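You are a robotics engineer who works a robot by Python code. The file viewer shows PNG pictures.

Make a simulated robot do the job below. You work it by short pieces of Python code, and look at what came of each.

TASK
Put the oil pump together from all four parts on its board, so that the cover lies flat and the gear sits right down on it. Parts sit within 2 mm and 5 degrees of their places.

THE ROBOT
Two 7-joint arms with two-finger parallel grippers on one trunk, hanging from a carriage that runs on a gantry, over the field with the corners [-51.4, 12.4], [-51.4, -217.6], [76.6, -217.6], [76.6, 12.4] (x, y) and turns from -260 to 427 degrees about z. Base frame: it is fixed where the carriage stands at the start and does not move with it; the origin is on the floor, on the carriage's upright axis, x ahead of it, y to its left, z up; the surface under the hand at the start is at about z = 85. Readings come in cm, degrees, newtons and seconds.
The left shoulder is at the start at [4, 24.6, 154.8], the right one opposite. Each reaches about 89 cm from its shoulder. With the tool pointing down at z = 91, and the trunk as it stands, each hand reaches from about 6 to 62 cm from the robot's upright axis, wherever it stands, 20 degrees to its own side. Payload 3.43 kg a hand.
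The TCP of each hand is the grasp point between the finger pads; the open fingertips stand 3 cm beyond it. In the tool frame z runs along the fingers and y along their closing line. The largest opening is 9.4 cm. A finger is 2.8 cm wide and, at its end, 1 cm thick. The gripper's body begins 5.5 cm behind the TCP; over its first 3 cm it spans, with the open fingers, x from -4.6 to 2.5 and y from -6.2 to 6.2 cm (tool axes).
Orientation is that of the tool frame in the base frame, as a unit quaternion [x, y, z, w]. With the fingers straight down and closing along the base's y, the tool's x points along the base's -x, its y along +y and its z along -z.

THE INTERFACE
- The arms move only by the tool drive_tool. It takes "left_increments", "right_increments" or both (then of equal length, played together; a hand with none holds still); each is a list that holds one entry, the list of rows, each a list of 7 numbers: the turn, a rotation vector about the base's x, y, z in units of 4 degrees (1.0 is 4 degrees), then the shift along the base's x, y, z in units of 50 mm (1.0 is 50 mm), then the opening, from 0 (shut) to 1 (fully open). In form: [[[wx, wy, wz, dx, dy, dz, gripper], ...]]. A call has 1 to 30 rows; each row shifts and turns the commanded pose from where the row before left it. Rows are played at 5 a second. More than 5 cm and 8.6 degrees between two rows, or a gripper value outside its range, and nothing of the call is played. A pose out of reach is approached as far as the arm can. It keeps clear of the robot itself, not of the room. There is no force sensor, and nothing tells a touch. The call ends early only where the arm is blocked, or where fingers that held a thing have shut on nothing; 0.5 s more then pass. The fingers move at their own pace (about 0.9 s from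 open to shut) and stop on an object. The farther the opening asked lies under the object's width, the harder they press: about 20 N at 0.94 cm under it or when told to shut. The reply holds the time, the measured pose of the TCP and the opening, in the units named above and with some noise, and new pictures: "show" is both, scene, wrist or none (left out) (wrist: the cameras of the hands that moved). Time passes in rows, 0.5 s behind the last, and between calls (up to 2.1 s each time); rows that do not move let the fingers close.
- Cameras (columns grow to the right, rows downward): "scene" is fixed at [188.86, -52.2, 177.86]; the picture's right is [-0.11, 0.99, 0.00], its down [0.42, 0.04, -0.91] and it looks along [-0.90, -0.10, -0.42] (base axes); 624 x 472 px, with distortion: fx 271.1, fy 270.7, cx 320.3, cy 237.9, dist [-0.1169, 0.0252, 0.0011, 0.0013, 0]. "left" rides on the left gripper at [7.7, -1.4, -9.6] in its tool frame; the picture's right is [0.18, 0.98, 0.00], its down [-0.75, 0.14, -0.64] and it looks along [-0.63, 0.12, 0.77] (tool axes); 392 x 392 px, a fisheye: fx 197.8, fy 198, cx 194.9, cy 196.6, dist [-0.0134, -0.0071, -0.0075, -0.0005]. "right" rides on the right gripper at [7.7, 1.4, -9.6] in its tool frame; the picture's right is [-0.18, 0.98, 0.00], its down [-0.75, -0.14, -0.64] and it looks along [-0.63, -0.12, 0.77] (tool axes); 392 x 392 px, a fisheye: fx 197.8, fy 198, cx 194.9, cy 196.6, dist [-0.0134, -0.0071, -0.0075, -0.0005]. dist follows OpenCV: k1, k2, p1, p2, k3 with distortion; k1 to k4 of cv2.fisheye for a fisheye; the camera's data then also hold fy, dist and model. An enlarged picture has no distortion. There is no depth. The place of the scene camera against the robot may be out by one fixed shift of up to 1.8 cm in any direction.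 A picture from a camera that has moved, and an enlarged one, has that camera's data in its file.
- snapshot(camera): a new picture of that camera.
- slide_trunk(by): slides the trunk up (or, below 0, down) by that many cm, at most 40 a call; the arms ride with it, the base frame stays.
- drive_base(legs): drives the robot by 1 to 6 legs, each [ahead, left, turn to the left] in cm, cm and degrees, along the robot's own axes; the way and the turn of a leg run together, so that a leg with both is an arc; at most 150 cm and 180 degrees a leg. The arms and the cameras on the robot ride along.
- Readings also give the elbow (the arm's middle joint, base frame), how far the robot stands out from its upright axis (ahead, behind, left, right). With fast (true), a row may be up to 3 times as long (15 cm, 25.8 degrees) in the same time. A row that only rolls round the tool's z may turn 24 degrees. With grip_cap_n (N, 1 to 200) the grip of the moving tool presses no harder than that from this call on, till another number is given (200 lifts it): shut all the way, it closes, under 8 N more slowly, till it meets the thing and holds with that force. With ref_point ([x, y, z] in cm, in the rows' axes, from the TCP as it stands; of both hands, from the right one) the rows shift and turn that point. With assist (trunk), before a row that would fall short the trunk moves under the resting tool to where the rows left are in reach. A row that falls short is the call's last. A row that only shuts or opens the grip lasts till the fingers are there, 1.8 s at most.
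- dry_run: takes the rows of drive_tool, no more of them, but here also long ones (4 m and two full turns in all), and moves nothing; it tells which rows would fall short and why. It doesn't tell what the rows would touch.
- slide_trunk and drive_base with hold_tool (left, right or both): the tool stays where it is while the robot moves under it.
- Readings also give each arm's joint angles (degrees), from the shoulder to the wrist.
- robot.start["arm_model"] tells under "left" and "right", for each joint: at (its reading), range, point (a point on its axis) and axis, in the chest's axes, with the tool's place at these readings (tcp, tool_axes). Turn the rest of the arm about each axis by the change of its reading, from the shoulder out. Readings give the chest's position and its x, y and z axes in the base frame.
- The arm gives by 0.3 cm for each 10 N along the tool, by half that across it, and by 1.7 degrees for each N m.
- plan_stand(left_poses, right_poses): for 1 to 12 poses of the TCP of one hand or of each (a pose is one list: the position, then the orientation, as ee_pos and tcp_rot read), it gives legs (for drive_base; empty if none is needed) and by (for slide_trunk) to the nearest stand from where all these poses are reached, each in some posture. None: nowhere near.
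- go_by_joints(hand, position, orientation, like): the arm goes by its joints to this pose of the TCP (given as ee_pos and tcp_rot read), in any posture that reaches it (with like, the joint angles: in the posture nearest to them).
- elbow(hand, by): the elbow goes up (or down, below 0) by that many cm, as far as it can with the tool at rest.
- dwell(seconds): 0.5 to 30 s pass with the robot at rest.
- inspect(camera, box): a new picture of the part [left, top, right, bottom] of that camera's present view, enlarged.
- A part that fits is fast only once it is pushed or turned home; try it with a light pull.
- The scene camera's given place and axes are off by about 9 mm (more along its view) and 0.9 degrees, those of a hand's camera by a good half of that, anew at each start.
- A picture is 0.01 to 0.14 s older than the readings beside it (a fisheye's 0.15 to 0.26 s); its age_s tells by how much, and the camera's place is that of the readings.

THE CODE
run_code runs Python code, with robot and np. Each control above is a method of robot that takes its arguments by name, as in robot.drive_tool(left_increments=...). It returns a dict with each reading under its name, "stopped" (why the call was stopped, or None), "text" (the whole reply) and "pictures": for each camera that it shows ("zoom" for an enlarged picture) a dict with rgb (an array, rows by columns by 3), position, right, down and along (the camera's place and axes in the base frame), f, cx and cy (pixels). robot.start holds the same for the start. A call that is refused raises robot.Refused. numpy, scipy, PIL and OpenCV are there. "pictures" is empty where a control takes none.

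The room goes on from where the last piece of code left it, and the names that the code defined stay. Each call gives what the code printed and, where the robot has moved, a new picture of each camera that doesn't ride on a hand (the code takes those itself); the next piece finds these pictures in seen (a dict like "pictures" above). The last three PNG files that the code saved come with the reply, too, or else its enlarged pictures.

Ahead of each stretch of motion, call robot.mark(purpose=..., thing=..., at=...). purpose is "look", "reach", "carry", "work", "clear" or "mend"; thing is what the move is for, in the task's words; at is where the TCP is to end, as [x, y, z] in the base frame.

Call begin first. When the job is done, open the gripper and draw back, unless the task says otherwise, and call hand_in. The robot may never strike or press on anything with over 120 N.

Request:
begin()

```text
The code runs in /workdir/runs/start0.
time_s: 0.0
left_ee_pos: [40.79, 45.68, 111.18]
left_tcp_rot: [-0.001, 1.0, 0.0, 0.0]
left_width: 9.43
left_joint angles: [3.9, 9.1, 21.4, 101.4, 21.4, -109.6, -42.4]
left_elbow: [9.17, 31.08, 121.73]
right_ee_pos: [48.96, -1.82, 112.53]
right_tcp_rot: [0.0, 1.0, 0.0, 0.0]
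right_width: 9.38
right_joint angles: [19.6, -7.8, -29.0, 85.6, 10.3, -106.7, 19.9]
right_elbow: [17.92, -18.69, 124.44]
trunk travel left (down, up): [-78.1, 0.0]
robot x, y, heading: [-0.05, -0.08, 0.1]
stands out: [53.9, 9.4, 52.1, 31.1]
chest position: [-0.04, -0.03, 154.83]
chest axes: [[1.0, 0.0, 0.0], [0.0, 1.0, 0.0], [0.0, 0.0, 1.0]]
at 0 s; pictures: scene
```

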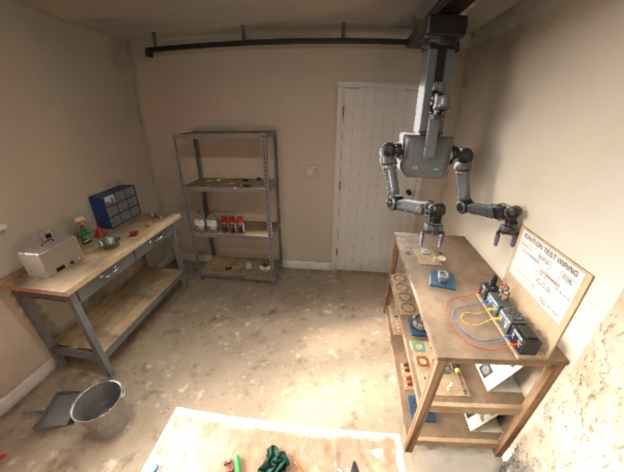

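```python
from PIL import Image
print(robot.start.keys())
print(robot.start['text'])
print(robot.start['arm_model'])
r=robot.inspect(camera='scene',box=[385,215,495,305])
Image.fromarray(r['pictures']['zoom']['rgb']).save('z.png')
print({k:v for k,v in r['pictures']['zoom'].items() if k!='rgb'}, r['pictures']['zoom']['rgb'].shape)
for c in ['left','right']:
    r=robot.snapshot(camera=c)
    print({k:v for k,v in r['pictures'][c].items() if k!='rgb'})
    Image.fromarray(r['pictures'][c]['rgb']).resize((784,784),Image.LANCZOS).save(c+'.png')
```

```text
dict_keys(['stopped', 'text', 'time_s', 'left_ee_pos', 'left_tcp_rot', 'left_width', 'left_joint angles', 'left_elbow', 'right_ee_pos', 'right_tcp_rot', 'right_width', 'right_joint angles', 'right_elbow', 'trunk travel left (down, up)', 'robot x, y, heading', 'stands out', 'chest position', 'chest axes', 'pictures', 'arm_model'])
time_s: 0.0
left_ee_pos: [40.79, 45.68, 111.18]
left_tcp_rot: [-0.001, 1.0, 0.0, 0.0]
left_width: 9.43
left_joint angles: [3.9, 9.1, 21.4, 101.4, 21.4, -109.6, -42.4]
left_elbow: [9.17, 31.08, 121.73]
right_ee_pos: [48.96, -1.82, 112.53]
right_tcp_rot: [0.0, 1.0, 0.0, 0.0]
right_width: 9.38
right_joint angles: [19.6, -7.8, -29.0, 85.6, 10.3, -106.7, 19.9]
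right_elbow: [17.92, -18.69, 124.44]
trunk travel left (down, up): [-78.1, 0.0]
robot x, y, heading: [-0.05, -0.08, 0.1]
stands out: [53.9, 9.4, 52.1, 31.1]
chest position: [-0.04, -0.03, 154.83]
chest axes: [[1.0, 0.0, 0.0], [0.0, 1.0, 0.0], [0.0, 0.0, 1.0]]
{'left': {'at': [3.86, 9.09, 21.39, 101.35, 21.41, -109.56, -42.4], 'range': [[-66.0, 170.0], [-23.0, 147.0], [-147.0, 147.0], [2.0, 144.0], [-84.0, 84.0], [-115.0, 115.0], [-172.0, 172.0]], 'point': [[4.0, 17.32, 0.0], [4.0, 24.62, 0.0], [4.67, 26.22, -10.01], [9.14, 31.1, -33.0], [35.22, 40.92, -27.13], [40.66, 45.88, -24.51], [40.66, 45.88, -30.01]], 'axis': [[0.0, -1.0, 0.0], [0.9977, 0.0, 0.0672], [-0.0664, -0.158, 0.9852], [0.3738, -0.9194, -0.1222], [-0.2472, -0.2258, 0.9423], [0.6743, -0.7384, 0.0], [0.0, 0.0, 1.0]], 'slides': [False, False, False, False, False, False, False], 'tcp': [40.66, 45.88, -43.51], 'tool_axes': [[-1.0, 0.0, 0.0], [0.0, 1.0, 0.0], [0.0, 0.0, -1.0]]}, 'right': {'at': [19.6, -7.76, -29.01, 85.64, 10.29, -106.72, 19.95], 'range': [[-66.0, 170.0], [-23.0, 147.0], [-147.0, 147.0], [2.0, 144.0], [-84.0, 84.0], [-115.0, 115.0], [-172.0, 172.0]], 'point': [[4.0, -17.32, 0.0], [4.0, -24.62, 0.0], [7.38, -23.24, -9.49], [17.77, -18.54, -30.51], [41.96, -4.38, -25.49], [49.0, -1.83, -23.24], [49.0, -1.83, -28.74]], 'axis': [[0.0, -1.0, 0.0], [-0.942, 0.0, -0.3355], [0.3324, 0.1351, -0.9334], [0.4964, -0.8666, 0.0514], [0.2705, 0.0982, -0.9577], [0.341, -0.94, 0.0], [0.0001, 0.0001, -1.0]], 'slides': [False, False, False, False, False, False, False], 'tcp': [49.0, -1.83, -42.24], 'tool_axes': [[-1.0, 0.0001, -0.0001], [0.0001, 1.0, 0.0001], [0.0001, 0.0001, -1.0]]}}
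{'position': array([188.86, -52.2 , 177.86]), 'right': array([-0.1069,  0.9943,  0.    ]), 'down': array([ 0.4178,  0.0449, -0.9074]), 'along': array([-0.9022, -0.097 , -0.4202]), 'f': 1345.0, 'cx': -306.6, 'cy': 120.1, 'age_s': 0.027} (471, 624, 3)
{'position': array([ 33.02,  44.52, 120.92]), 'right': array([-1.841e-01,  9.829e-01,  4.000e-04]), 'down': array([0.7545, 0.1411, 0.641 ]), 'along': array([ 0.6299,  0.1183, -0.7676]), 'f': 197.8, 'cx': 194.9, 'cy': 196.6, 'fy': 198.0, 'dist': array([-0.0134, -0.0071, -0.0075, -0.0005]), 'model': 'fisheye', 'age_s': 0.23}
{'position': array([ 41.37,  -0.36, 122.1 ]), 'right': array([ 0.1844,  0.9829, -0.0014]), 'down': array([ 0.7542, -0.1406,  0.6413]), 'along': array([ 0.6302, -0.1193, -0.7673]), 'f': 197.8, 'cx': 194.9, 'cy': 196.6, 'fy': 198.0, 'dist': array([-0.0134, -0.0071, -0.0075, -0.0005]), 'model': 'fisheye', 'age_s': 0.197}
at 0 s; pictures: z.png, left.png, right.png
```

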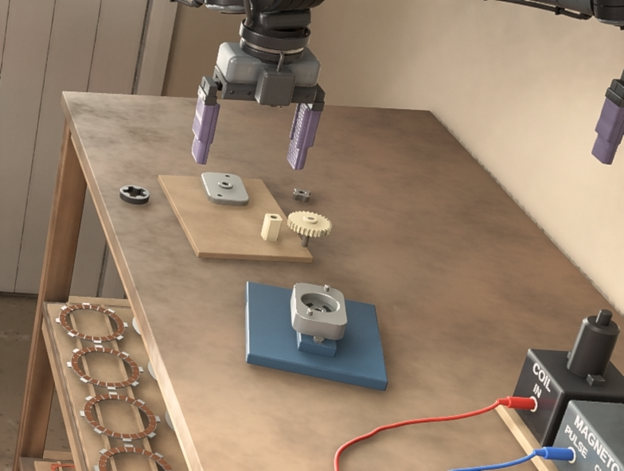

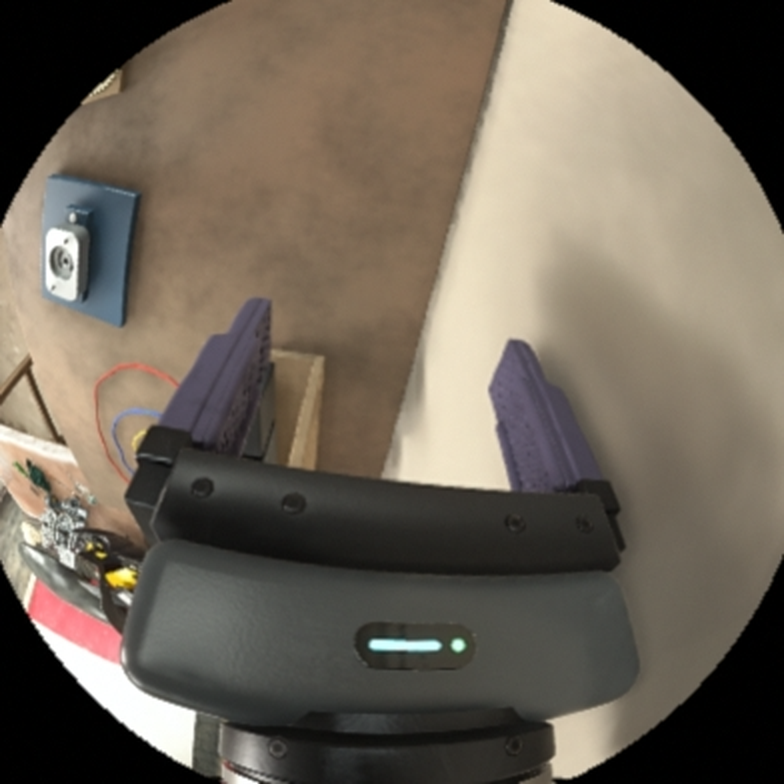

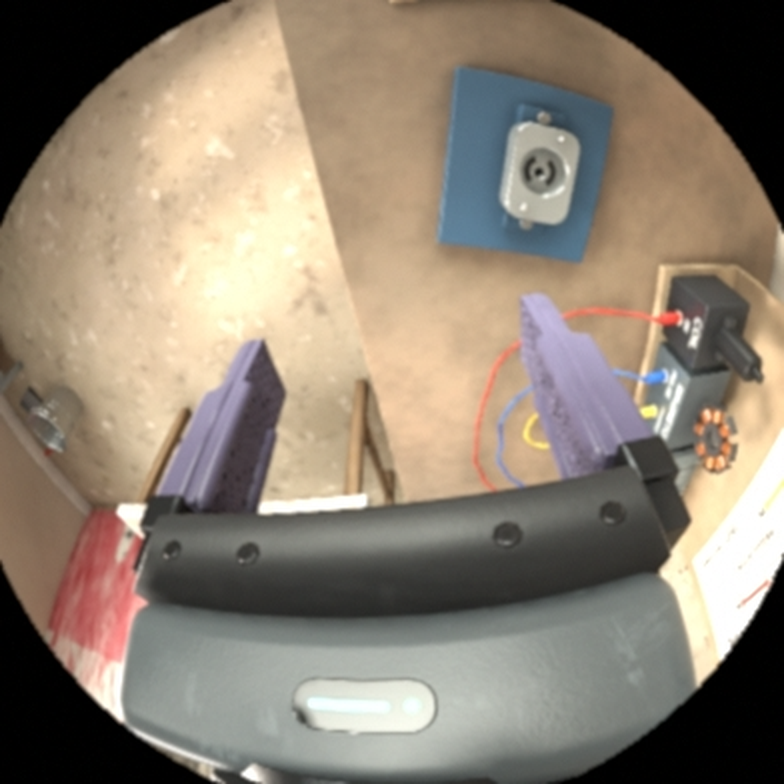

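```python
def zoom(cam,box,name,scale=None):
    r=robot.inspect(camera=cam,box=box)
    p=r['pictures']['zoom']
    im=Image.fromarray(p['rgb'])
    if scale: im=im.resize((int(im.width*scale),int(im.height*scale)),Image.LANCZOS)
    im.save(name)
    return p
Z1=zoom('scene',[402,240,448,268],'z1.png',1.6)
Z2=zoom('scene',[424,262,458,290],'z2.png',1.6)
Z3=zoom('right',[235,45,305,125],'z3.png',2)
for z in (Z1,Z2,Z3): print({k:v for k,v in z.items() if k!='rgb'}, z['rgb'].shape)
```

```text
{'position': array([188.86, -52.2 , 177.86]), 'right': array([-0.1069,  0.9943,  0.    ]), 'down': array([ 0.4178,  0.0449, -0.9074]), 'along': array([-0.9022, -0.097 , -0.4202]), 'f': 3485.6, 'cx': -1060.5, 'cy': 23.4, 'age_s': 0.027} (471, 624, 3)
{'position': array([188.86, -52.2 , 177.86]), 'right': array([-0.1069,  0.9943,  0.    ]), 'down': array([ 0.4178,  0.0449, -0.9074]), 'along': array([-0.9022, -0.097 , -0.4202]), 'f': 3620.7, 'cx': -1341.1, 'cy': -287.9, 'age_s': 0.027} (471, 624, 3)
{'position': array([ 41.37,  -0.36, 122.1 ]), 'right': array([ 0.1844,  0.9829, -0.0014]), 'down': array([ 0.7542, -0.1406,  0.6413]), 'along': array([ 0.6302, -0.1193, -0.7673]), 'f': 490.3, 'cx': -68.1, 'cy': 580.4, 'age_s': 0.197} (392, 392, 3)
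at 0 s; pictures: z1.png, z2.png, z3.png
```

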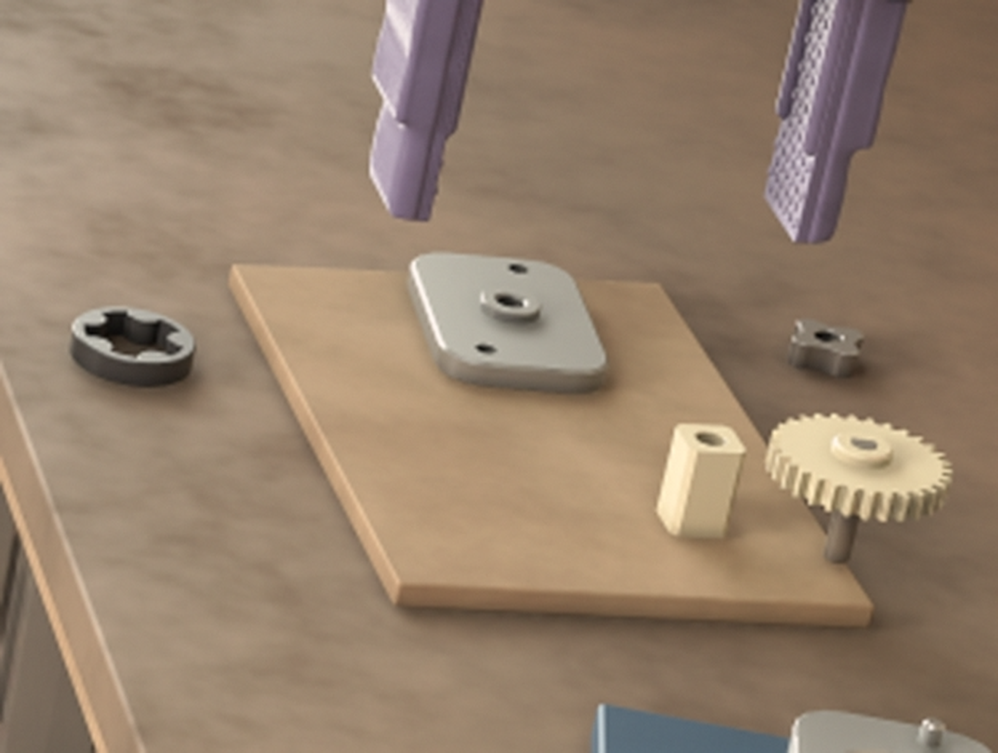

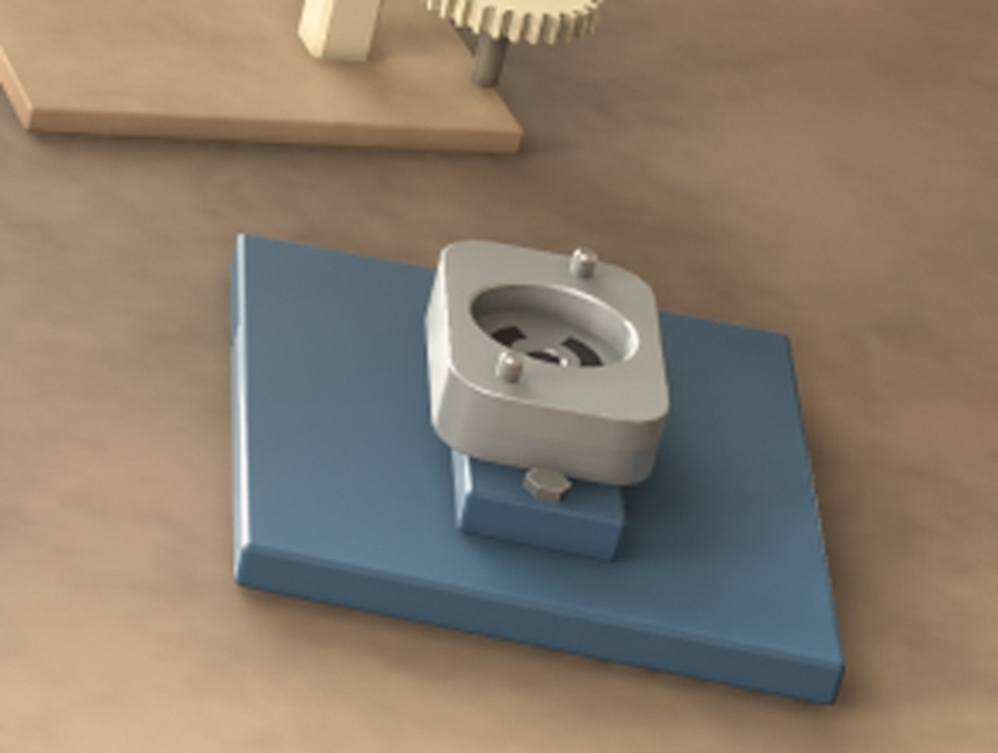

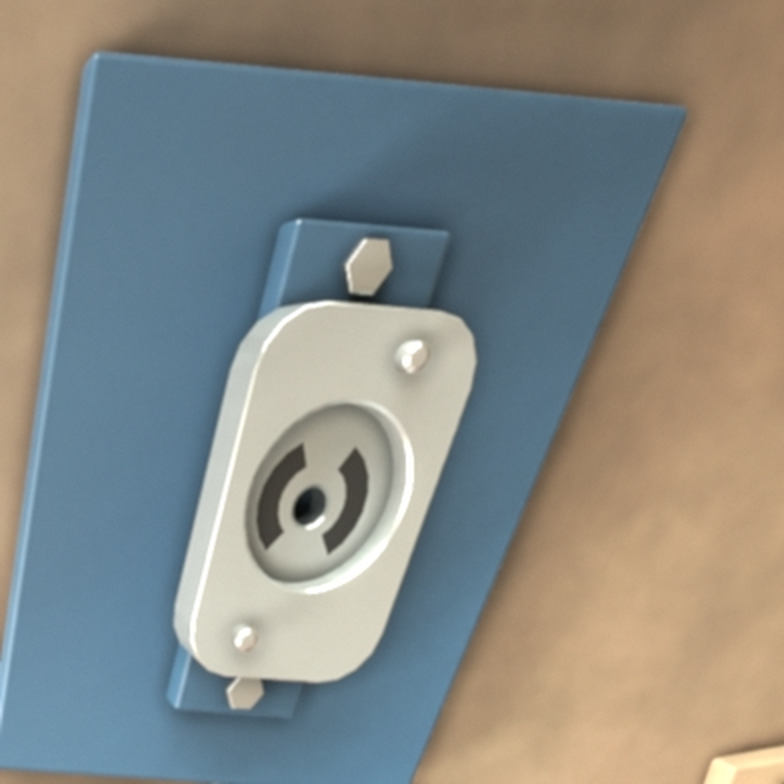

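```python
import cv2
from scipy.spatial.transform import Rotation as R
def ray(p,u,v):
    if p.get('model')=='fisheye':
        K=np.array([[p['f'],0,p['cx']],[0,p['fy'],p['cy']],[0,0,1]])
        xy=cv2.fisheye.undistortPoints(np.array([[[u,v]]],float),K,np.array(p['dist']))[0,0]
    elif 'dist' in p:
        K=np.array([[p['f'],0,p['cx']],[0,p['fy'],p['cy']],[0,0,1]])
        xy=cv2.undistortPoints(np.array([[[u,v]]],float),K,np.array(p['dist']))[0,0]
    else:
        xy=np.array([(u-p['cx'])/p['f'],(v-p['cy'])/p['f']])
    d=np.array(p['right'])*xy[0]+np.array(p['down'])*xy[1]+np.array(p['along'])
    return np.array(p['position'],float),d/np.linalg.norm(d)
def onz(p,u,v,z):
    o,d=ray(p,u,v); return o+d*(z-o[2])/d[2]
def tri(rays):
    A=np.zeros((3,3));b=np.zeros(3)
    for o,d in rays:
        M=np.eye(3)-np.outer(d,d);A+=M;b+=M@o
    x=np.linalg.solve(A,b)
    return x,[np.linalg.norm(np.cross(x-o,d)) for o,d in rays]
np.set_printoptions(precision=3,suppress=True)
s=1.6
for n,(u,v,z) in dict(outer=(132,333,86.2),inner=(826,336,86.2),cover=(508,301,87.5),blockbot=(695,525,86),blocktop=(709,438,89.5),shaftbot=(838,556,86),geartop=(863,443,91),b1=(233,266,86),b2=(660,284,86),b3=(872,606,86),b4=(398,586,86)).items():
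    print(n,onz(Z1,u/s,v/s,z))
print('pin1',tri([ray(Z2,584/s,255/s),ray(Z3,413/2,355/2)]))
print('pin2',tri([ray(Z2,511/s,359/s),ray(Z3,246/2,638/2)]))
print('c1',tri([ray(Z2,241/s,235/s),ray(Z3,97/2,54/2)]))
print('c2',tri([ray(Z2,789/s,337/s),ray(Z3,686/2,107/2)]))
Z4=zoom('scene',[428,246,446,262],'z1.png',1.6)
Z5=zoom('left',[10,20,80,70],'z2.png',2)
Z6=zoom('right',[150,0,260,40],'z3.png',2)
```

```text
outer [ 9.742 -6.901 86.2  ]
inner [ 7.371 17.25  86.2  ]
cover [ 8.423  5.989 87.5  ]
blockbot [21.237  9.101 86.   ]
blocktop [21.686  8.812 89.5  ]
shaftbot [22.837 13.175 86.   ]
geartop [24.339 12.588 91.   ]
b1 [ 3.675 -2.212 86.   ]
b2 [ 3.489 12.691 86.   ]
b3 [26.025 13.296 86.   ]
b4 [26.353 -1.552 86.   ]
pin1 (array([43.649, 10.242, 92.602]), [np.float64(1.7239284089621587), np.float64(1.7239284089621636)])
pin2 (array([48.962,  6.898, 92.235]), [np.float64(1.8074983574285004), np.float64(1.8074983574284988)])
c1 (array([36.848,  3.876, 88.082]), [np.float64(2.0285616180920933), np.float64(2.0285616180920956)])
c2 (array([40.649, 17.358, 88.705]), [np.float64(1.6376957507834693), np.float64(1.6376957507834873)])
at 0 s; pictures: z1.png, z2.png, z3.png
```

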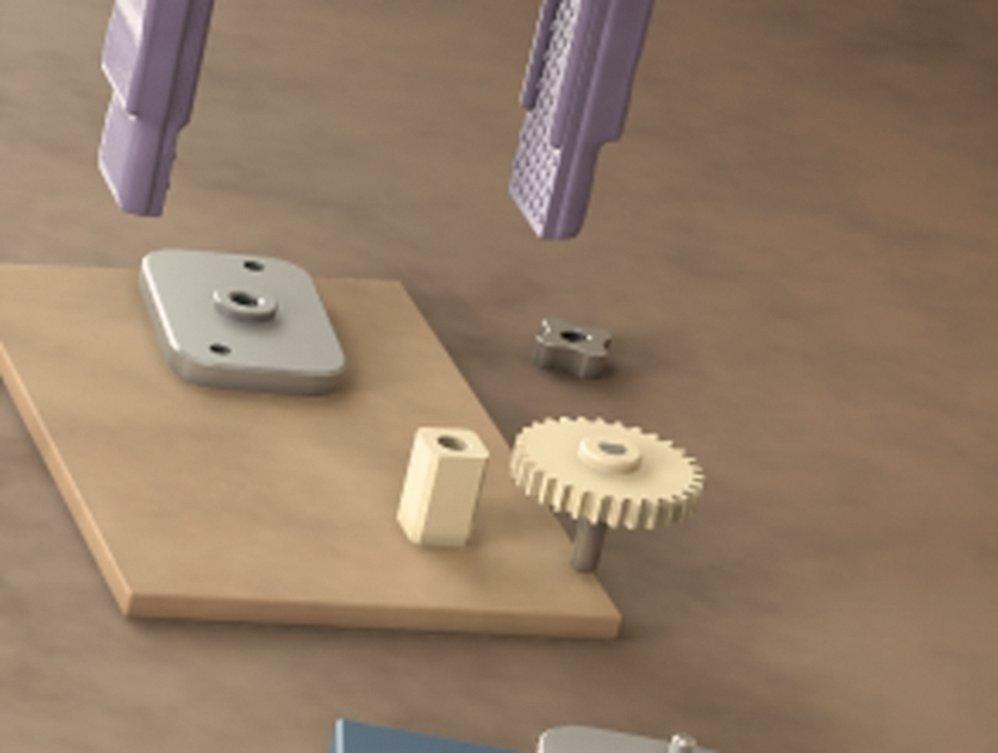

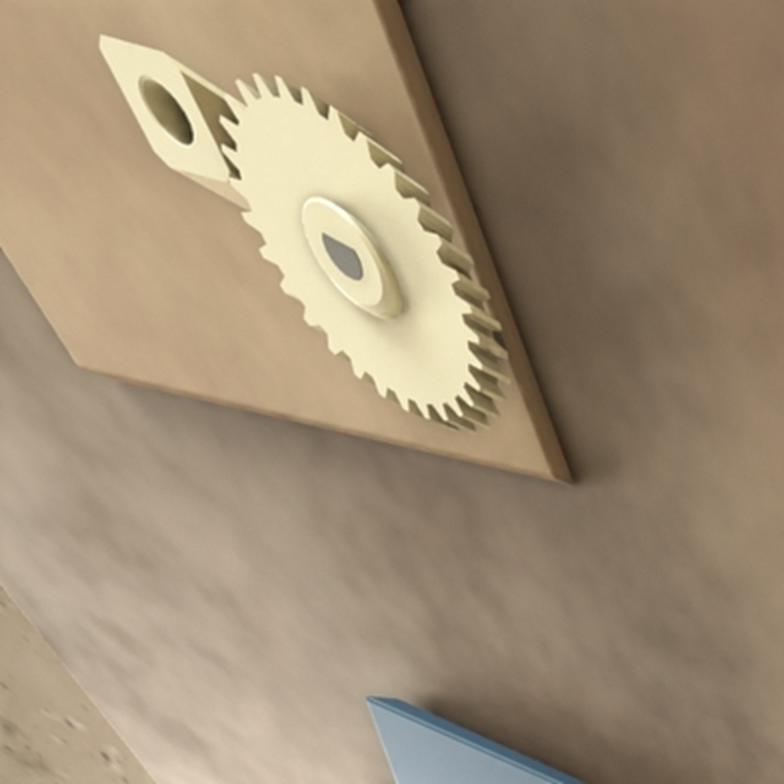

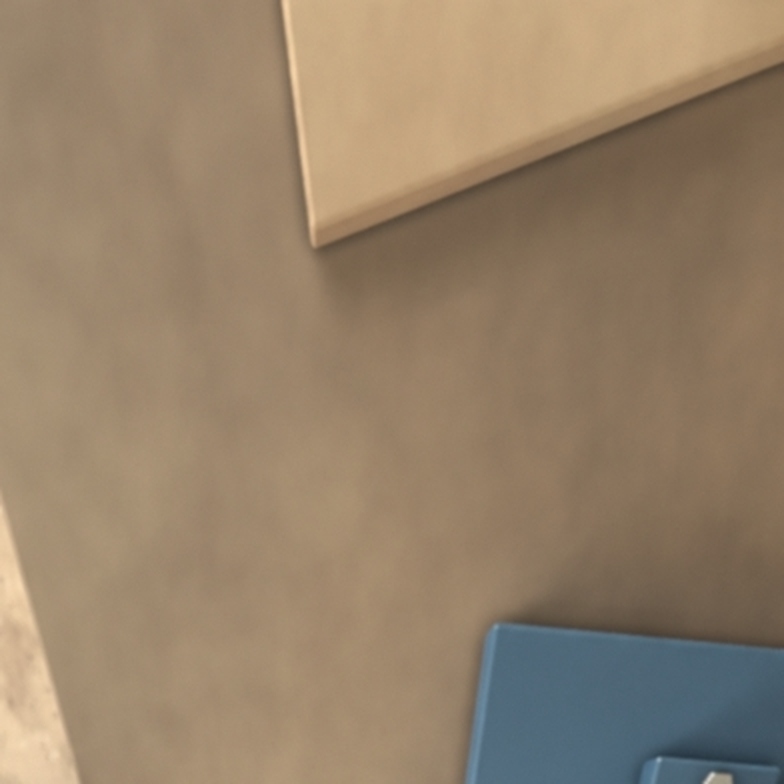

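```python
ZL1=zoom('left',[12,82,76,166],'z1.png',2.5)
ZL2=zoom('left',[16,108,52,156],'z2.png',2.5)
ZR2=zoom('right',[247,58,293,116],'z3.png',2.5)
for z in (ZL1,ZL2,ZR2): print({k:v for k,v in z.items() if k!='rgb'}, z['rgb'].shape)
```

```text
{'position': array([ 33.02,  44.52, 120.92]), 'right': array([-0.184,  0.983,  0.   ]), 'down': array([0.754, 0.141, 0.641]), 'along': array([ 0.63 ,  0.118, -0.768]), 'f': 199.5, 'cx': 427.6, 'cy': 427.6, 'age_s': 0.23} (392, 392, 3)
{'position': array([ 33.02,  44.52, 120.92]), 'right': array([-0.184,  0.983,  0.   ]), 'down': array([0.754, 0.141, 0.641]), 'along': array([ 0.63 ,  0.118, -0.768]), 'f': 625.6, 'cx': 963.6, 'cy': 515.5, 'age_s': 0.23} (392, 392, 3)
{'position': array([ 41.37,  -0.36, 122.1 ]), 'right': array([ 0.184,  0.983, -0.001]), 'down': array([ 0.754, -0.141,  0.641]), 'along': array([ 0.63 , -0.119, -0.767]), 'f': 740.5, 'cx': -166.2, 'cy': 720.8, 'age_s': 0.197} (392, 392, 3)
at 0 s; pictures: z1.png, z2.png, z3.png
```

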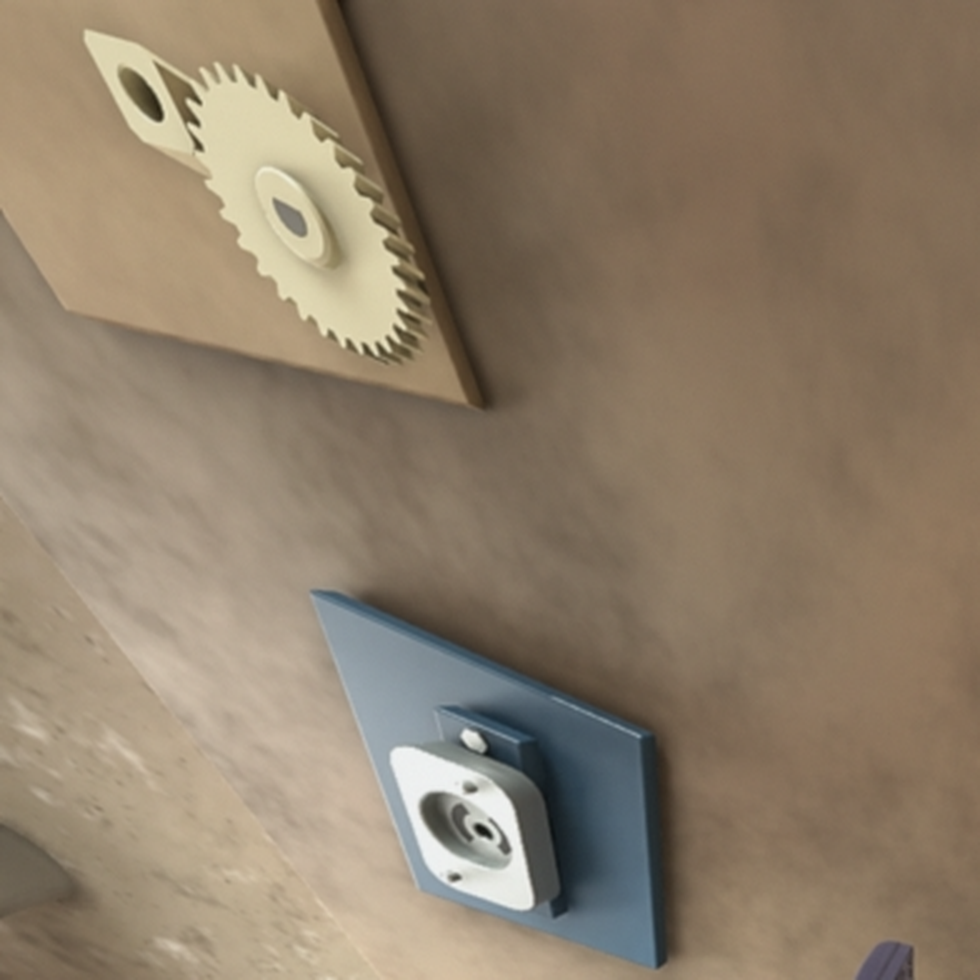

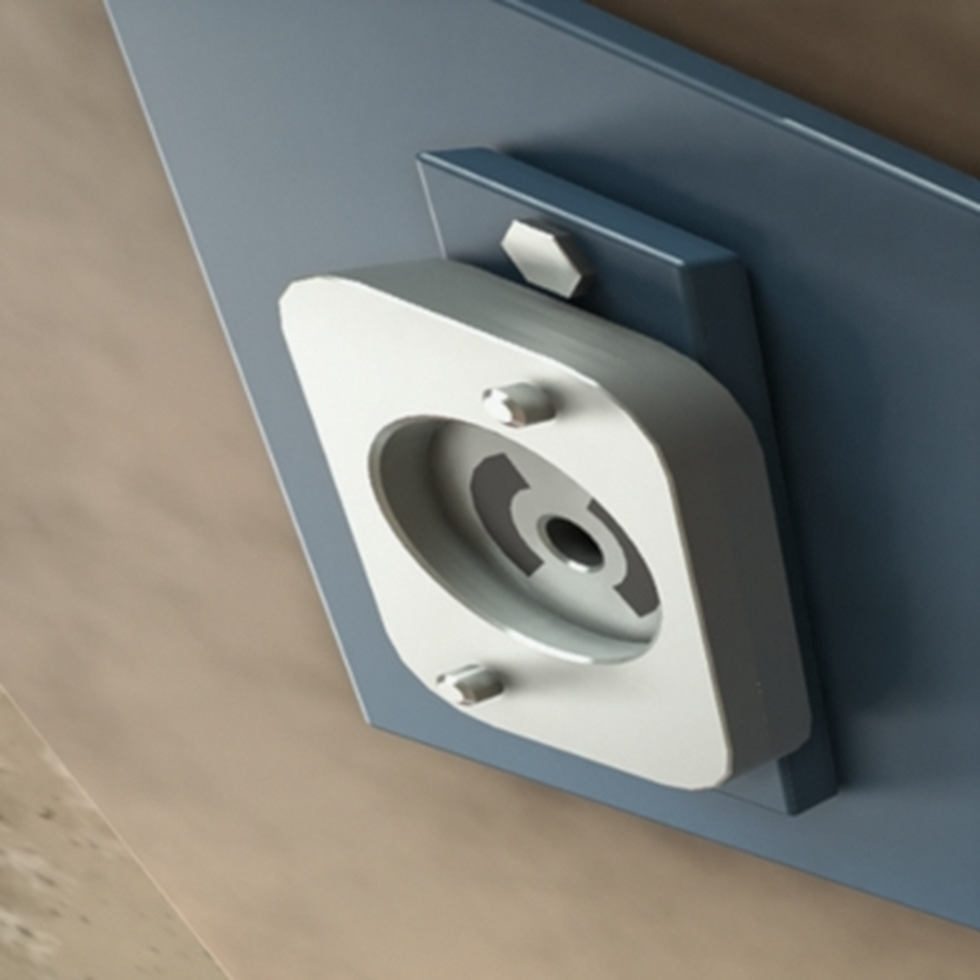

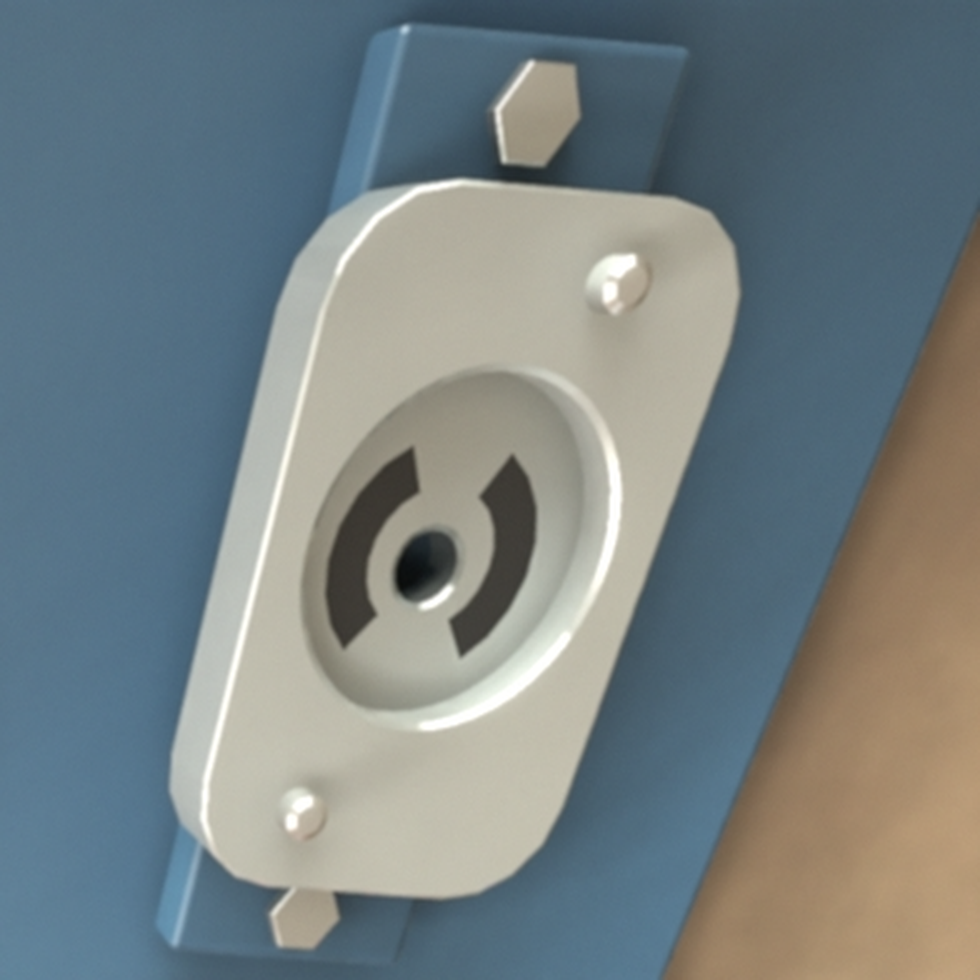

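```python
def rs(p,u,v,s): return ray(p,(u+.5)/s-.5,(v+.5)/s-.5)
def proj(p,X):
    X=np.atleast_2d(X)-np.array(p['position'])
    c=np.stack([X@p['right'],X@p['down'],X@p['along']],1)
    if p.get('model')=='fisheye':
        r=np.hypot(c[:,0],c[:,1]); th=np.arctan2(r,c[:,2]); k=p['dist']
        td=th*(1+k[0]*th**2+k[1]*th**4+k[2]*th**6+k[3]*th**8)
        return np.stack([p['f']*td*c[:,0]/np.maximum(r,1e-9)+p['cx'],p['fy']*td*c[:,1]/np.maximum(r,1e-9)+p['cy']],1)
    x=c[:,0]/c[:,2];y=c[:,1]/c[:,2]
    if 'dist' in p:
        k1,k2,p1,p2,k3=p['dist'];r2=x*x+y*y;f=1+k1*r2+k2*r2**2+k3*r2**3
        return np.stack([p['f']*(x*f+2*p1*x*y+p2*(r2+2*x*x))+p['cx'],p['fy']*(y*f+p1*(r2+2*y*y)+2*p2*x*y)+p['cy']],1)
    return np.stack([p['f']*x+p['cx'],p['f']*y+p['cy']],1)
P={}
P['pin1']=tri([rs(ZL2,497,405,2.5),rs(ZR2,626,276,2.5)])
P['pin2']=tri([rs(ZL2,449,686,2.5),rs(ZR2,305,813,2.5)])
P['hole']=tri([rs(ZL2,571,542,2.5),rs(ZR2,427,567,2.5)])
P['port1']=tri([rs(ZL2,502,452,2.5),rs(ZR2,413,446,2.5)])
P['port2']=tri([rs(ZL2,530,577,2.5),rs(ZR2,344,649,2.5)])
P['port3']=tri([rs(ZL2,642,618,2.5),rs(ZR2,461,659,2.5)])
P['blk1']=tri([rs(ZL2,420,157,2.5),rs(ZR2,407,27,2.5)])
P['blk2']=tri([rs(ZL2,683,265,2.5),rs(ZR2,687,50,2.5)])
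P['c1']=tri([rs(ZL1,313,592,2.5),rs(Z3,97,54,2)])
P['c2']=tri([rs(ZL1,641,735,2.5),rs(Z3,685,108,2)])
P['b4']=tri([rs(ZL1,66,307,2.5),rs(Z6,315,232,2)])
for k,v in P.items(): print(k,v[0],np.round(v[1],2))
sc=dict(pin1=(Z2,585,252),pin2=(Z2,511,357),c1=(Z2,241,235),c2=(Z2,789,337),b4=(Z1,398,586))
for k,(z,u,v) in sc.items():
    o,d=rs(z,u,v,1.6); w=P[k][0]-o; e=w-(w@d)*d
    print(k,e@z['right'],e@z['down'],np.linalg.norm(w))
```

```text
pin1 [44.334 13.12  90.415] [0.24 0.24]
pin2 [50.04   9.343 90.33 ] [0.12 0.12]
hole [47.402 11.44  88.738] [0.16 0.16]
port1 [45.857 11.08  88.777] [0.18 0.18]
port2 [48.265 10.293 88.723] [0.16 0.16]
port3 [48.713 12.067 88.762] [0.14 0.14]
blk1 [41.36  11.004 87.5  ] [0.28 0.28]
blk2 [42.276 14.742 87.557] [0.26 0.26]
c1 [37.405  6.304 85.984] [0.34 0.34]
c2 [40.955 20.718 86.24 ] [0.22 0.22]
b4 [29.58   2.044 85.28 ] [0.32 0.32]
pin1 3.674286837665488 1.8856883148718673 181.1102297885299
pin2 3.58778262763202 1.9036768045813304 175.27162666047147
c1 3.7540090790042573 2.1483045642564633 186.55441584400344
c2 3.7234767911716253 1.635971558307503 188.64566860850442
b4 3.739136979305705 2.303364708378354 192.05092773854676
at 0 s; pictures: none, as the robot has not moved
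```

```python
A=[];B=[]
for k,(z,u,v) in sc.items():
    o,d=rs(z,u,v,1.6); w=P[k][0]-o; A.append(w/np.linalg.norm(w));B.append(d)
a=np.mean(A,0);b=np.mean(B,0);a/=np.linalg.norm(a);b/=np.linalg.norm(b)
Rs=R.from_rotvec(np.cross(b,a))
def fixscene(z):
    z=dict(z)
    for k in('right','down','along'): z[k]=Rs.apply(z[k])
    return z
Z1c=fixscene(Z1);Z2c=fixscene(Z2)
print('geartop',tri([rs(Z1c,864,443,1.6),rs(ZL1,290,216,2.5)]))
print('blocktop',tri([rs(Z1c,709,438,1.6),rs(ZL1,141,93,2.5)]))
print('b3',tri([rs(Z1c,872,606,1.6),rs(ZL1,470,403,2.5)]))
for n,(u,v,z) in dict(outer=(132,333,85.7),inner=(826,336,85.7),cover=(508,301,86.7),blockbot=(695,525,85.5),shaftbot=(838,556,85.5),b1=(233,266,85.5),b2=(660,284,85.5),b3=(872,606,85.5),b4=(398,586,85.5)).items():
    print(n,onz(Z1c,u/s,v/s,z))
def ortho(p,cx,cy,z,half,res=0.01,name=None):
    # top view: x up the picture... columns = -y, rows = -x
    n=int(round(2*half/res))
    g=(np.arange(n)-(n-1)/2)*res
    Y,X=np.meshgrid(cy+g,cx+g)   # columns: +y ; rows: +x
    uv=proj(p,np.stack([X.ravel(),Y.ravel(),np.full(X.size,z)],1)).reshape(n,n,2).astype(np.float32)
    im=cv2.remap(p['rgb'],uv[...,0],uv[...,1],cv2.INTER_CUBIC)
    if name: Image.fromarray(im).save(name)
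    return im
ortho(Z1c,17,9,85.7,17,0.04,'o1.png')
ortho(ZR2,47.2,11.3,89.7,6,0.0125,'o2.png')
Z7=zoom('scene',[433,250,445,262],'z1.png',1.6)
print({k:v for k,v in Z7.items() if k!='rgb'})
```

```text
geartop (array([26.744, 16.839, 89.93 ]), [np.float64(0.09655846706811275), np.float64(0.09655846706810965)])
blocktop (array([24.901, 12.789, 88.795]), [np.float64(0.14418636267950274), np.float64(0.14418636267952056)])
b3 (array([29.513, 17.113, 85.524]), [np.float64(0.12632665677655827), np.float64(0.1263266567765551)])
outer [13.331 -2.809 85.7  ]
inner [11.129 21.307 85.7  ]
cover [11.529 10.238 86.7  ]
blockbot [24.601 12.979 85.5  ]
shaftbot [26.185 17.03  85.5  ]
b1 [ 7.456  1.954 85.5  ]
b2 [ 7.334 16.809 85.5  ]
b3 [29.3   17.107 85.5  ]
b4 [29.532  2.267 85.5  ]
{'position': array([188.86, -52.2 , 177.86]), 'right': array([-0.107,  0.994,  0.   ]), 'down': array([ 0.418,  0.045, -0.907]), 'along': array([-0.902, -0.097, -0.42 ]), 'f': 3620.7, 'cx': -1307.3, 'cy': -11.6, 'age_s': 0.027}
at 0 s; pictures: o1.png, o2.png, z1.png
```

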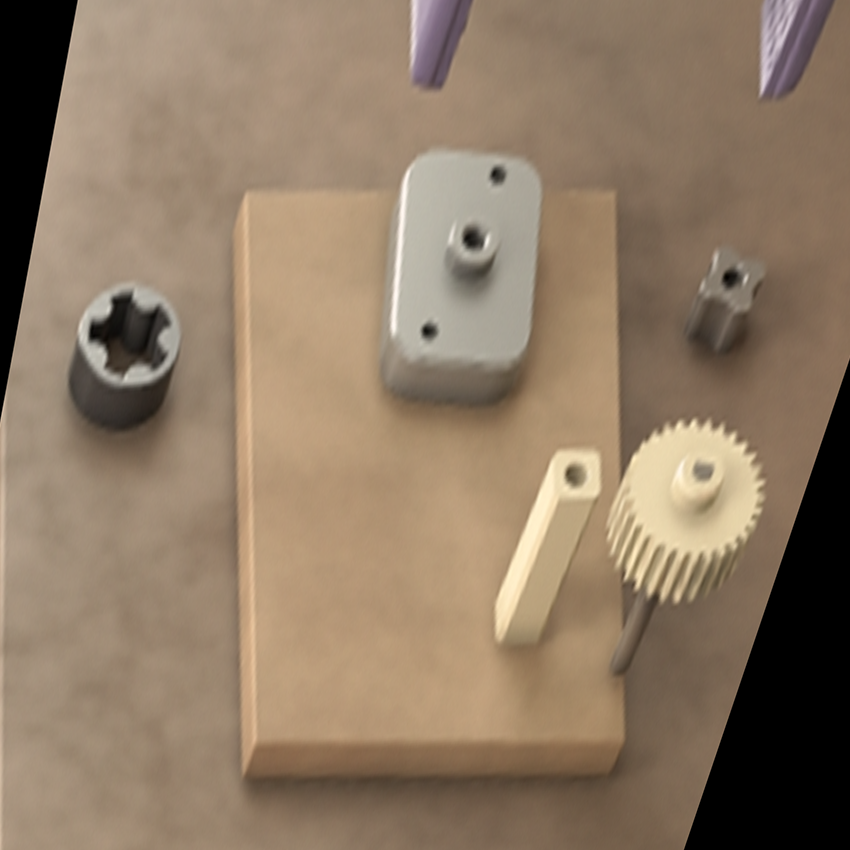

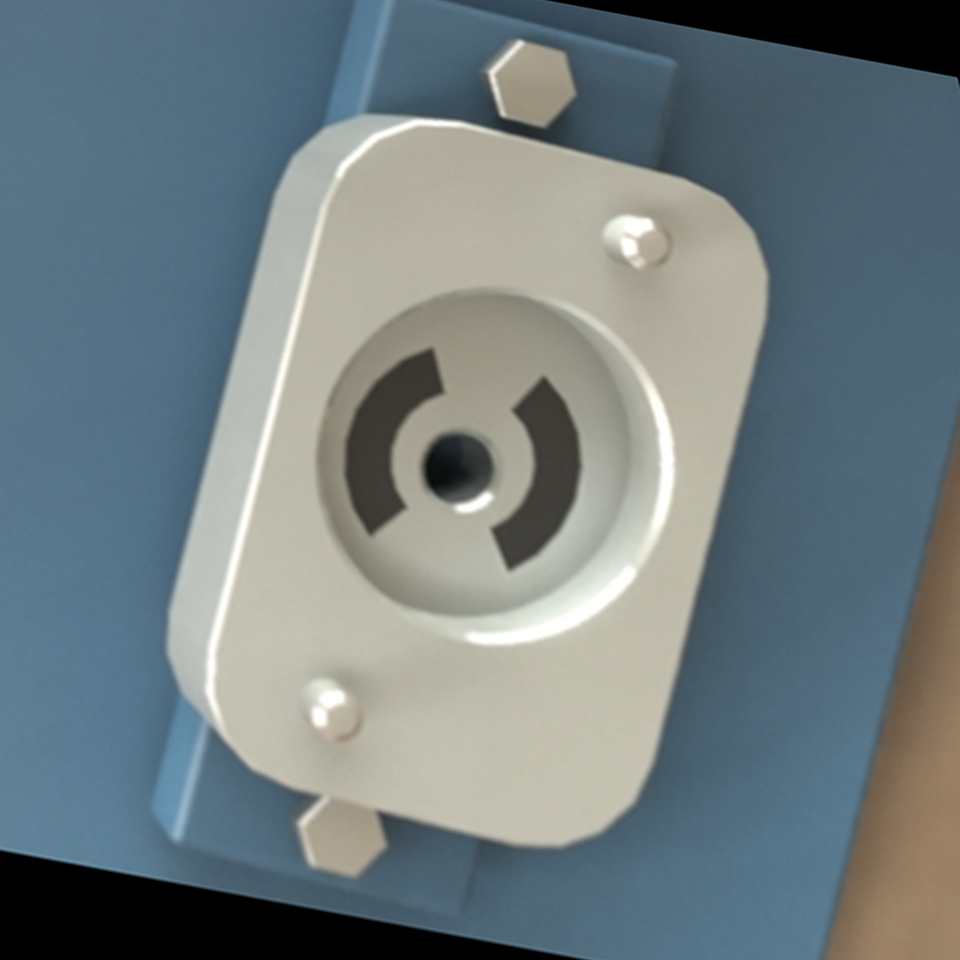

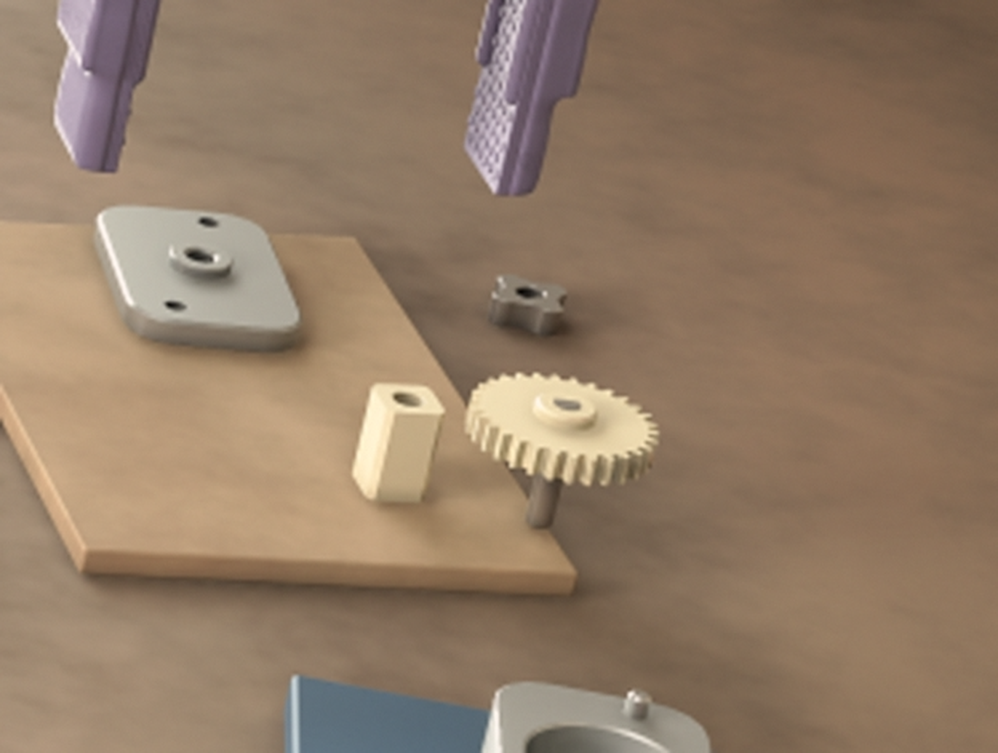

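```python
import time
t=time.time()
for i in range(5):
    r=robot.snapshot(camera='right')
    print({k:v for k,v in r.items() if k not in('pictures','text')}, r['pictures']['right']['position'], np.round(r['pictures']['right']['right'],5).tolist())
print(r['text'],time.time()-t)
def qdown(yaw): return (R.from_euler('z',yaw,degrees=True)*R.from_quat([0,1,0,0])).as_quat()
def dry(hand,p0,yaw0,pts):
    rows=[];p=np.array(p0,float);y=yaw0
    for q in pts:
        rows.append([0,0,(q[3]-y)/4]+list((np.array(q[:3])-p)/5)+[1.0]);p=np.array(q[:3],float);y=q[3]
    r=robot.dry_run(**{hand+'_increments':[rows]})
    return r['text']
print(dry('right',[48.96,-1.82,112.53],0,[[13.3,-2.8,98,0],[13.3,-2.8,88,0],[13.3,-2.8,98,0],[47.3,11.4,98,0],[47.3,11.4,92,0]]))
print(dry('left',[40.79,45.68,111.18],0,[[11.1,21.3,98,0],[11.1,21.3,88,0],[11.1,21.3,98,0],[11.5,10.2,89,0],[26.7,16.8,92,0],[47.3,11.4,92,0]]))
```

```text
{'stopped': None, 'taken': ''} [ 41.37  -0.36 122.1 ] [0.1844, 0.9829, -0.0014]
{'stopped': None, 'taken': ''} [ 41.37  -0.36 122.1 ] [0.1844, 0.9829, -0.0014]
{'stopped': None, 'taken': ''} [ 41.37  -0.36 122.1 ] [0.1844, 0.9829, -0.0014]
{'stopped': None, 'taken': ''} [ 41.37  -0.36 122.1 ] [0.1844, 0.9829, -0.0014]
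{'stopped': None, 'taken': ''} [ 41.37  -0.36 122.1 ] [0.1844, 0.9829, -0.0014]
taken 2.631701707839966
right hand would fall short: row 4, 5 (row 4: the arm would meet the robot's body; short by 11.0 cm and 0.0 degrees; the last pose is in reach with the trunk moved by -15.0 cm; with assist the robot looks for a place from which the rows are in reach)
every row is in reach
at 0 s; pictures: scene
```

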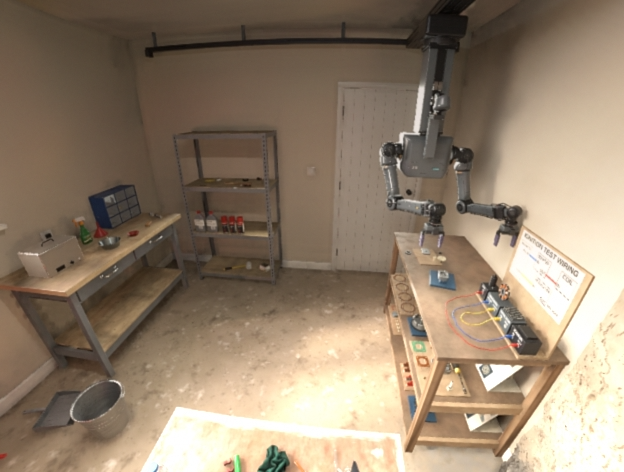

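```python
AM=robot.start['arm_model']
def fk(hand,q,chest=(0,0,154.8),pts=False):
    m=AM[hand];T=np.eye(4);out=[]
    for i in range(7):
        a=np.array(m['axis'][i]);a=a/np.linalg.norm(a);p=np.array(m['point'][i])
        out.append(T[:3,:3]@p+T[:3,3]+chest)
        Rm=R.from_rotvec(a*np.radians(q[i]-m['at'][i])).as_matrix()
        Ti=np.eye(4);Ti[:3,:3]=Rm;Ti[:3,3]=p-Rm@p;T=T@Ti
    pos=T[:3,:3]@np.array(m['tcp'])+T[:3,3]+chest
    Rt=T[:3,:3]@np.array(m['tool_axes']).T
    return (pos,Rt,out) if pts else (pos,Rt)
print(fk('left',robot.start['left_joint angles']))
L0=[40.7,45.88,111.3]
for yaw in (0,-30,-60,30):
    print(yaw,dry('left',L0,0,[[25,12,103,yaw],[13.3,-2.8,98,yaw],[13.3,-2.8,88,yaw],[13.3,-2.8,98,yaw],[30,5,99,yaw],[47.3,11.4,98,yaw],[47.3,11.4,92,yaw]]))
FL0a=zoom('left',[95,135,155,195],'z1.png',2.5)
FL0b=zoom('left',[230,155,290,215],'z2.png',2.5)
FS=zoom('scene',[485,220,525,252],'z3.png',1.6)
```

```text
(array([ 40.688,  45.885, 111.35 ]), array([[-1.   ,  0.   ,  0.001],
       [ 0.   ,  1.   ,  0.   ],
       [-0.001,  0.   , -1.   ]]))
0 left hand would fall short: row 1, 2, 3, 4, 5, 6, 7 (row 1: the arm would meet the robot's body; short by 34.7 cm and 0.0 degrees; another posture of the arm reaches the last pose; with assist the robot looks for a place from which the rows are in reach)
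-30 every row is in reach
-60 every row is in reach
30 left hand would fall short: row 1, 2, 3, 4, 5, 6, 7 (row 1: the arm would meet the robot's body; short by 38.1 cm and 30.0 degrees; another posture of the arm reaches the last pose; with assist the robot looks for a place from which the rows are in reach)
at 0 s; pictures: scene, z1.png, z2.png, z3.png
```

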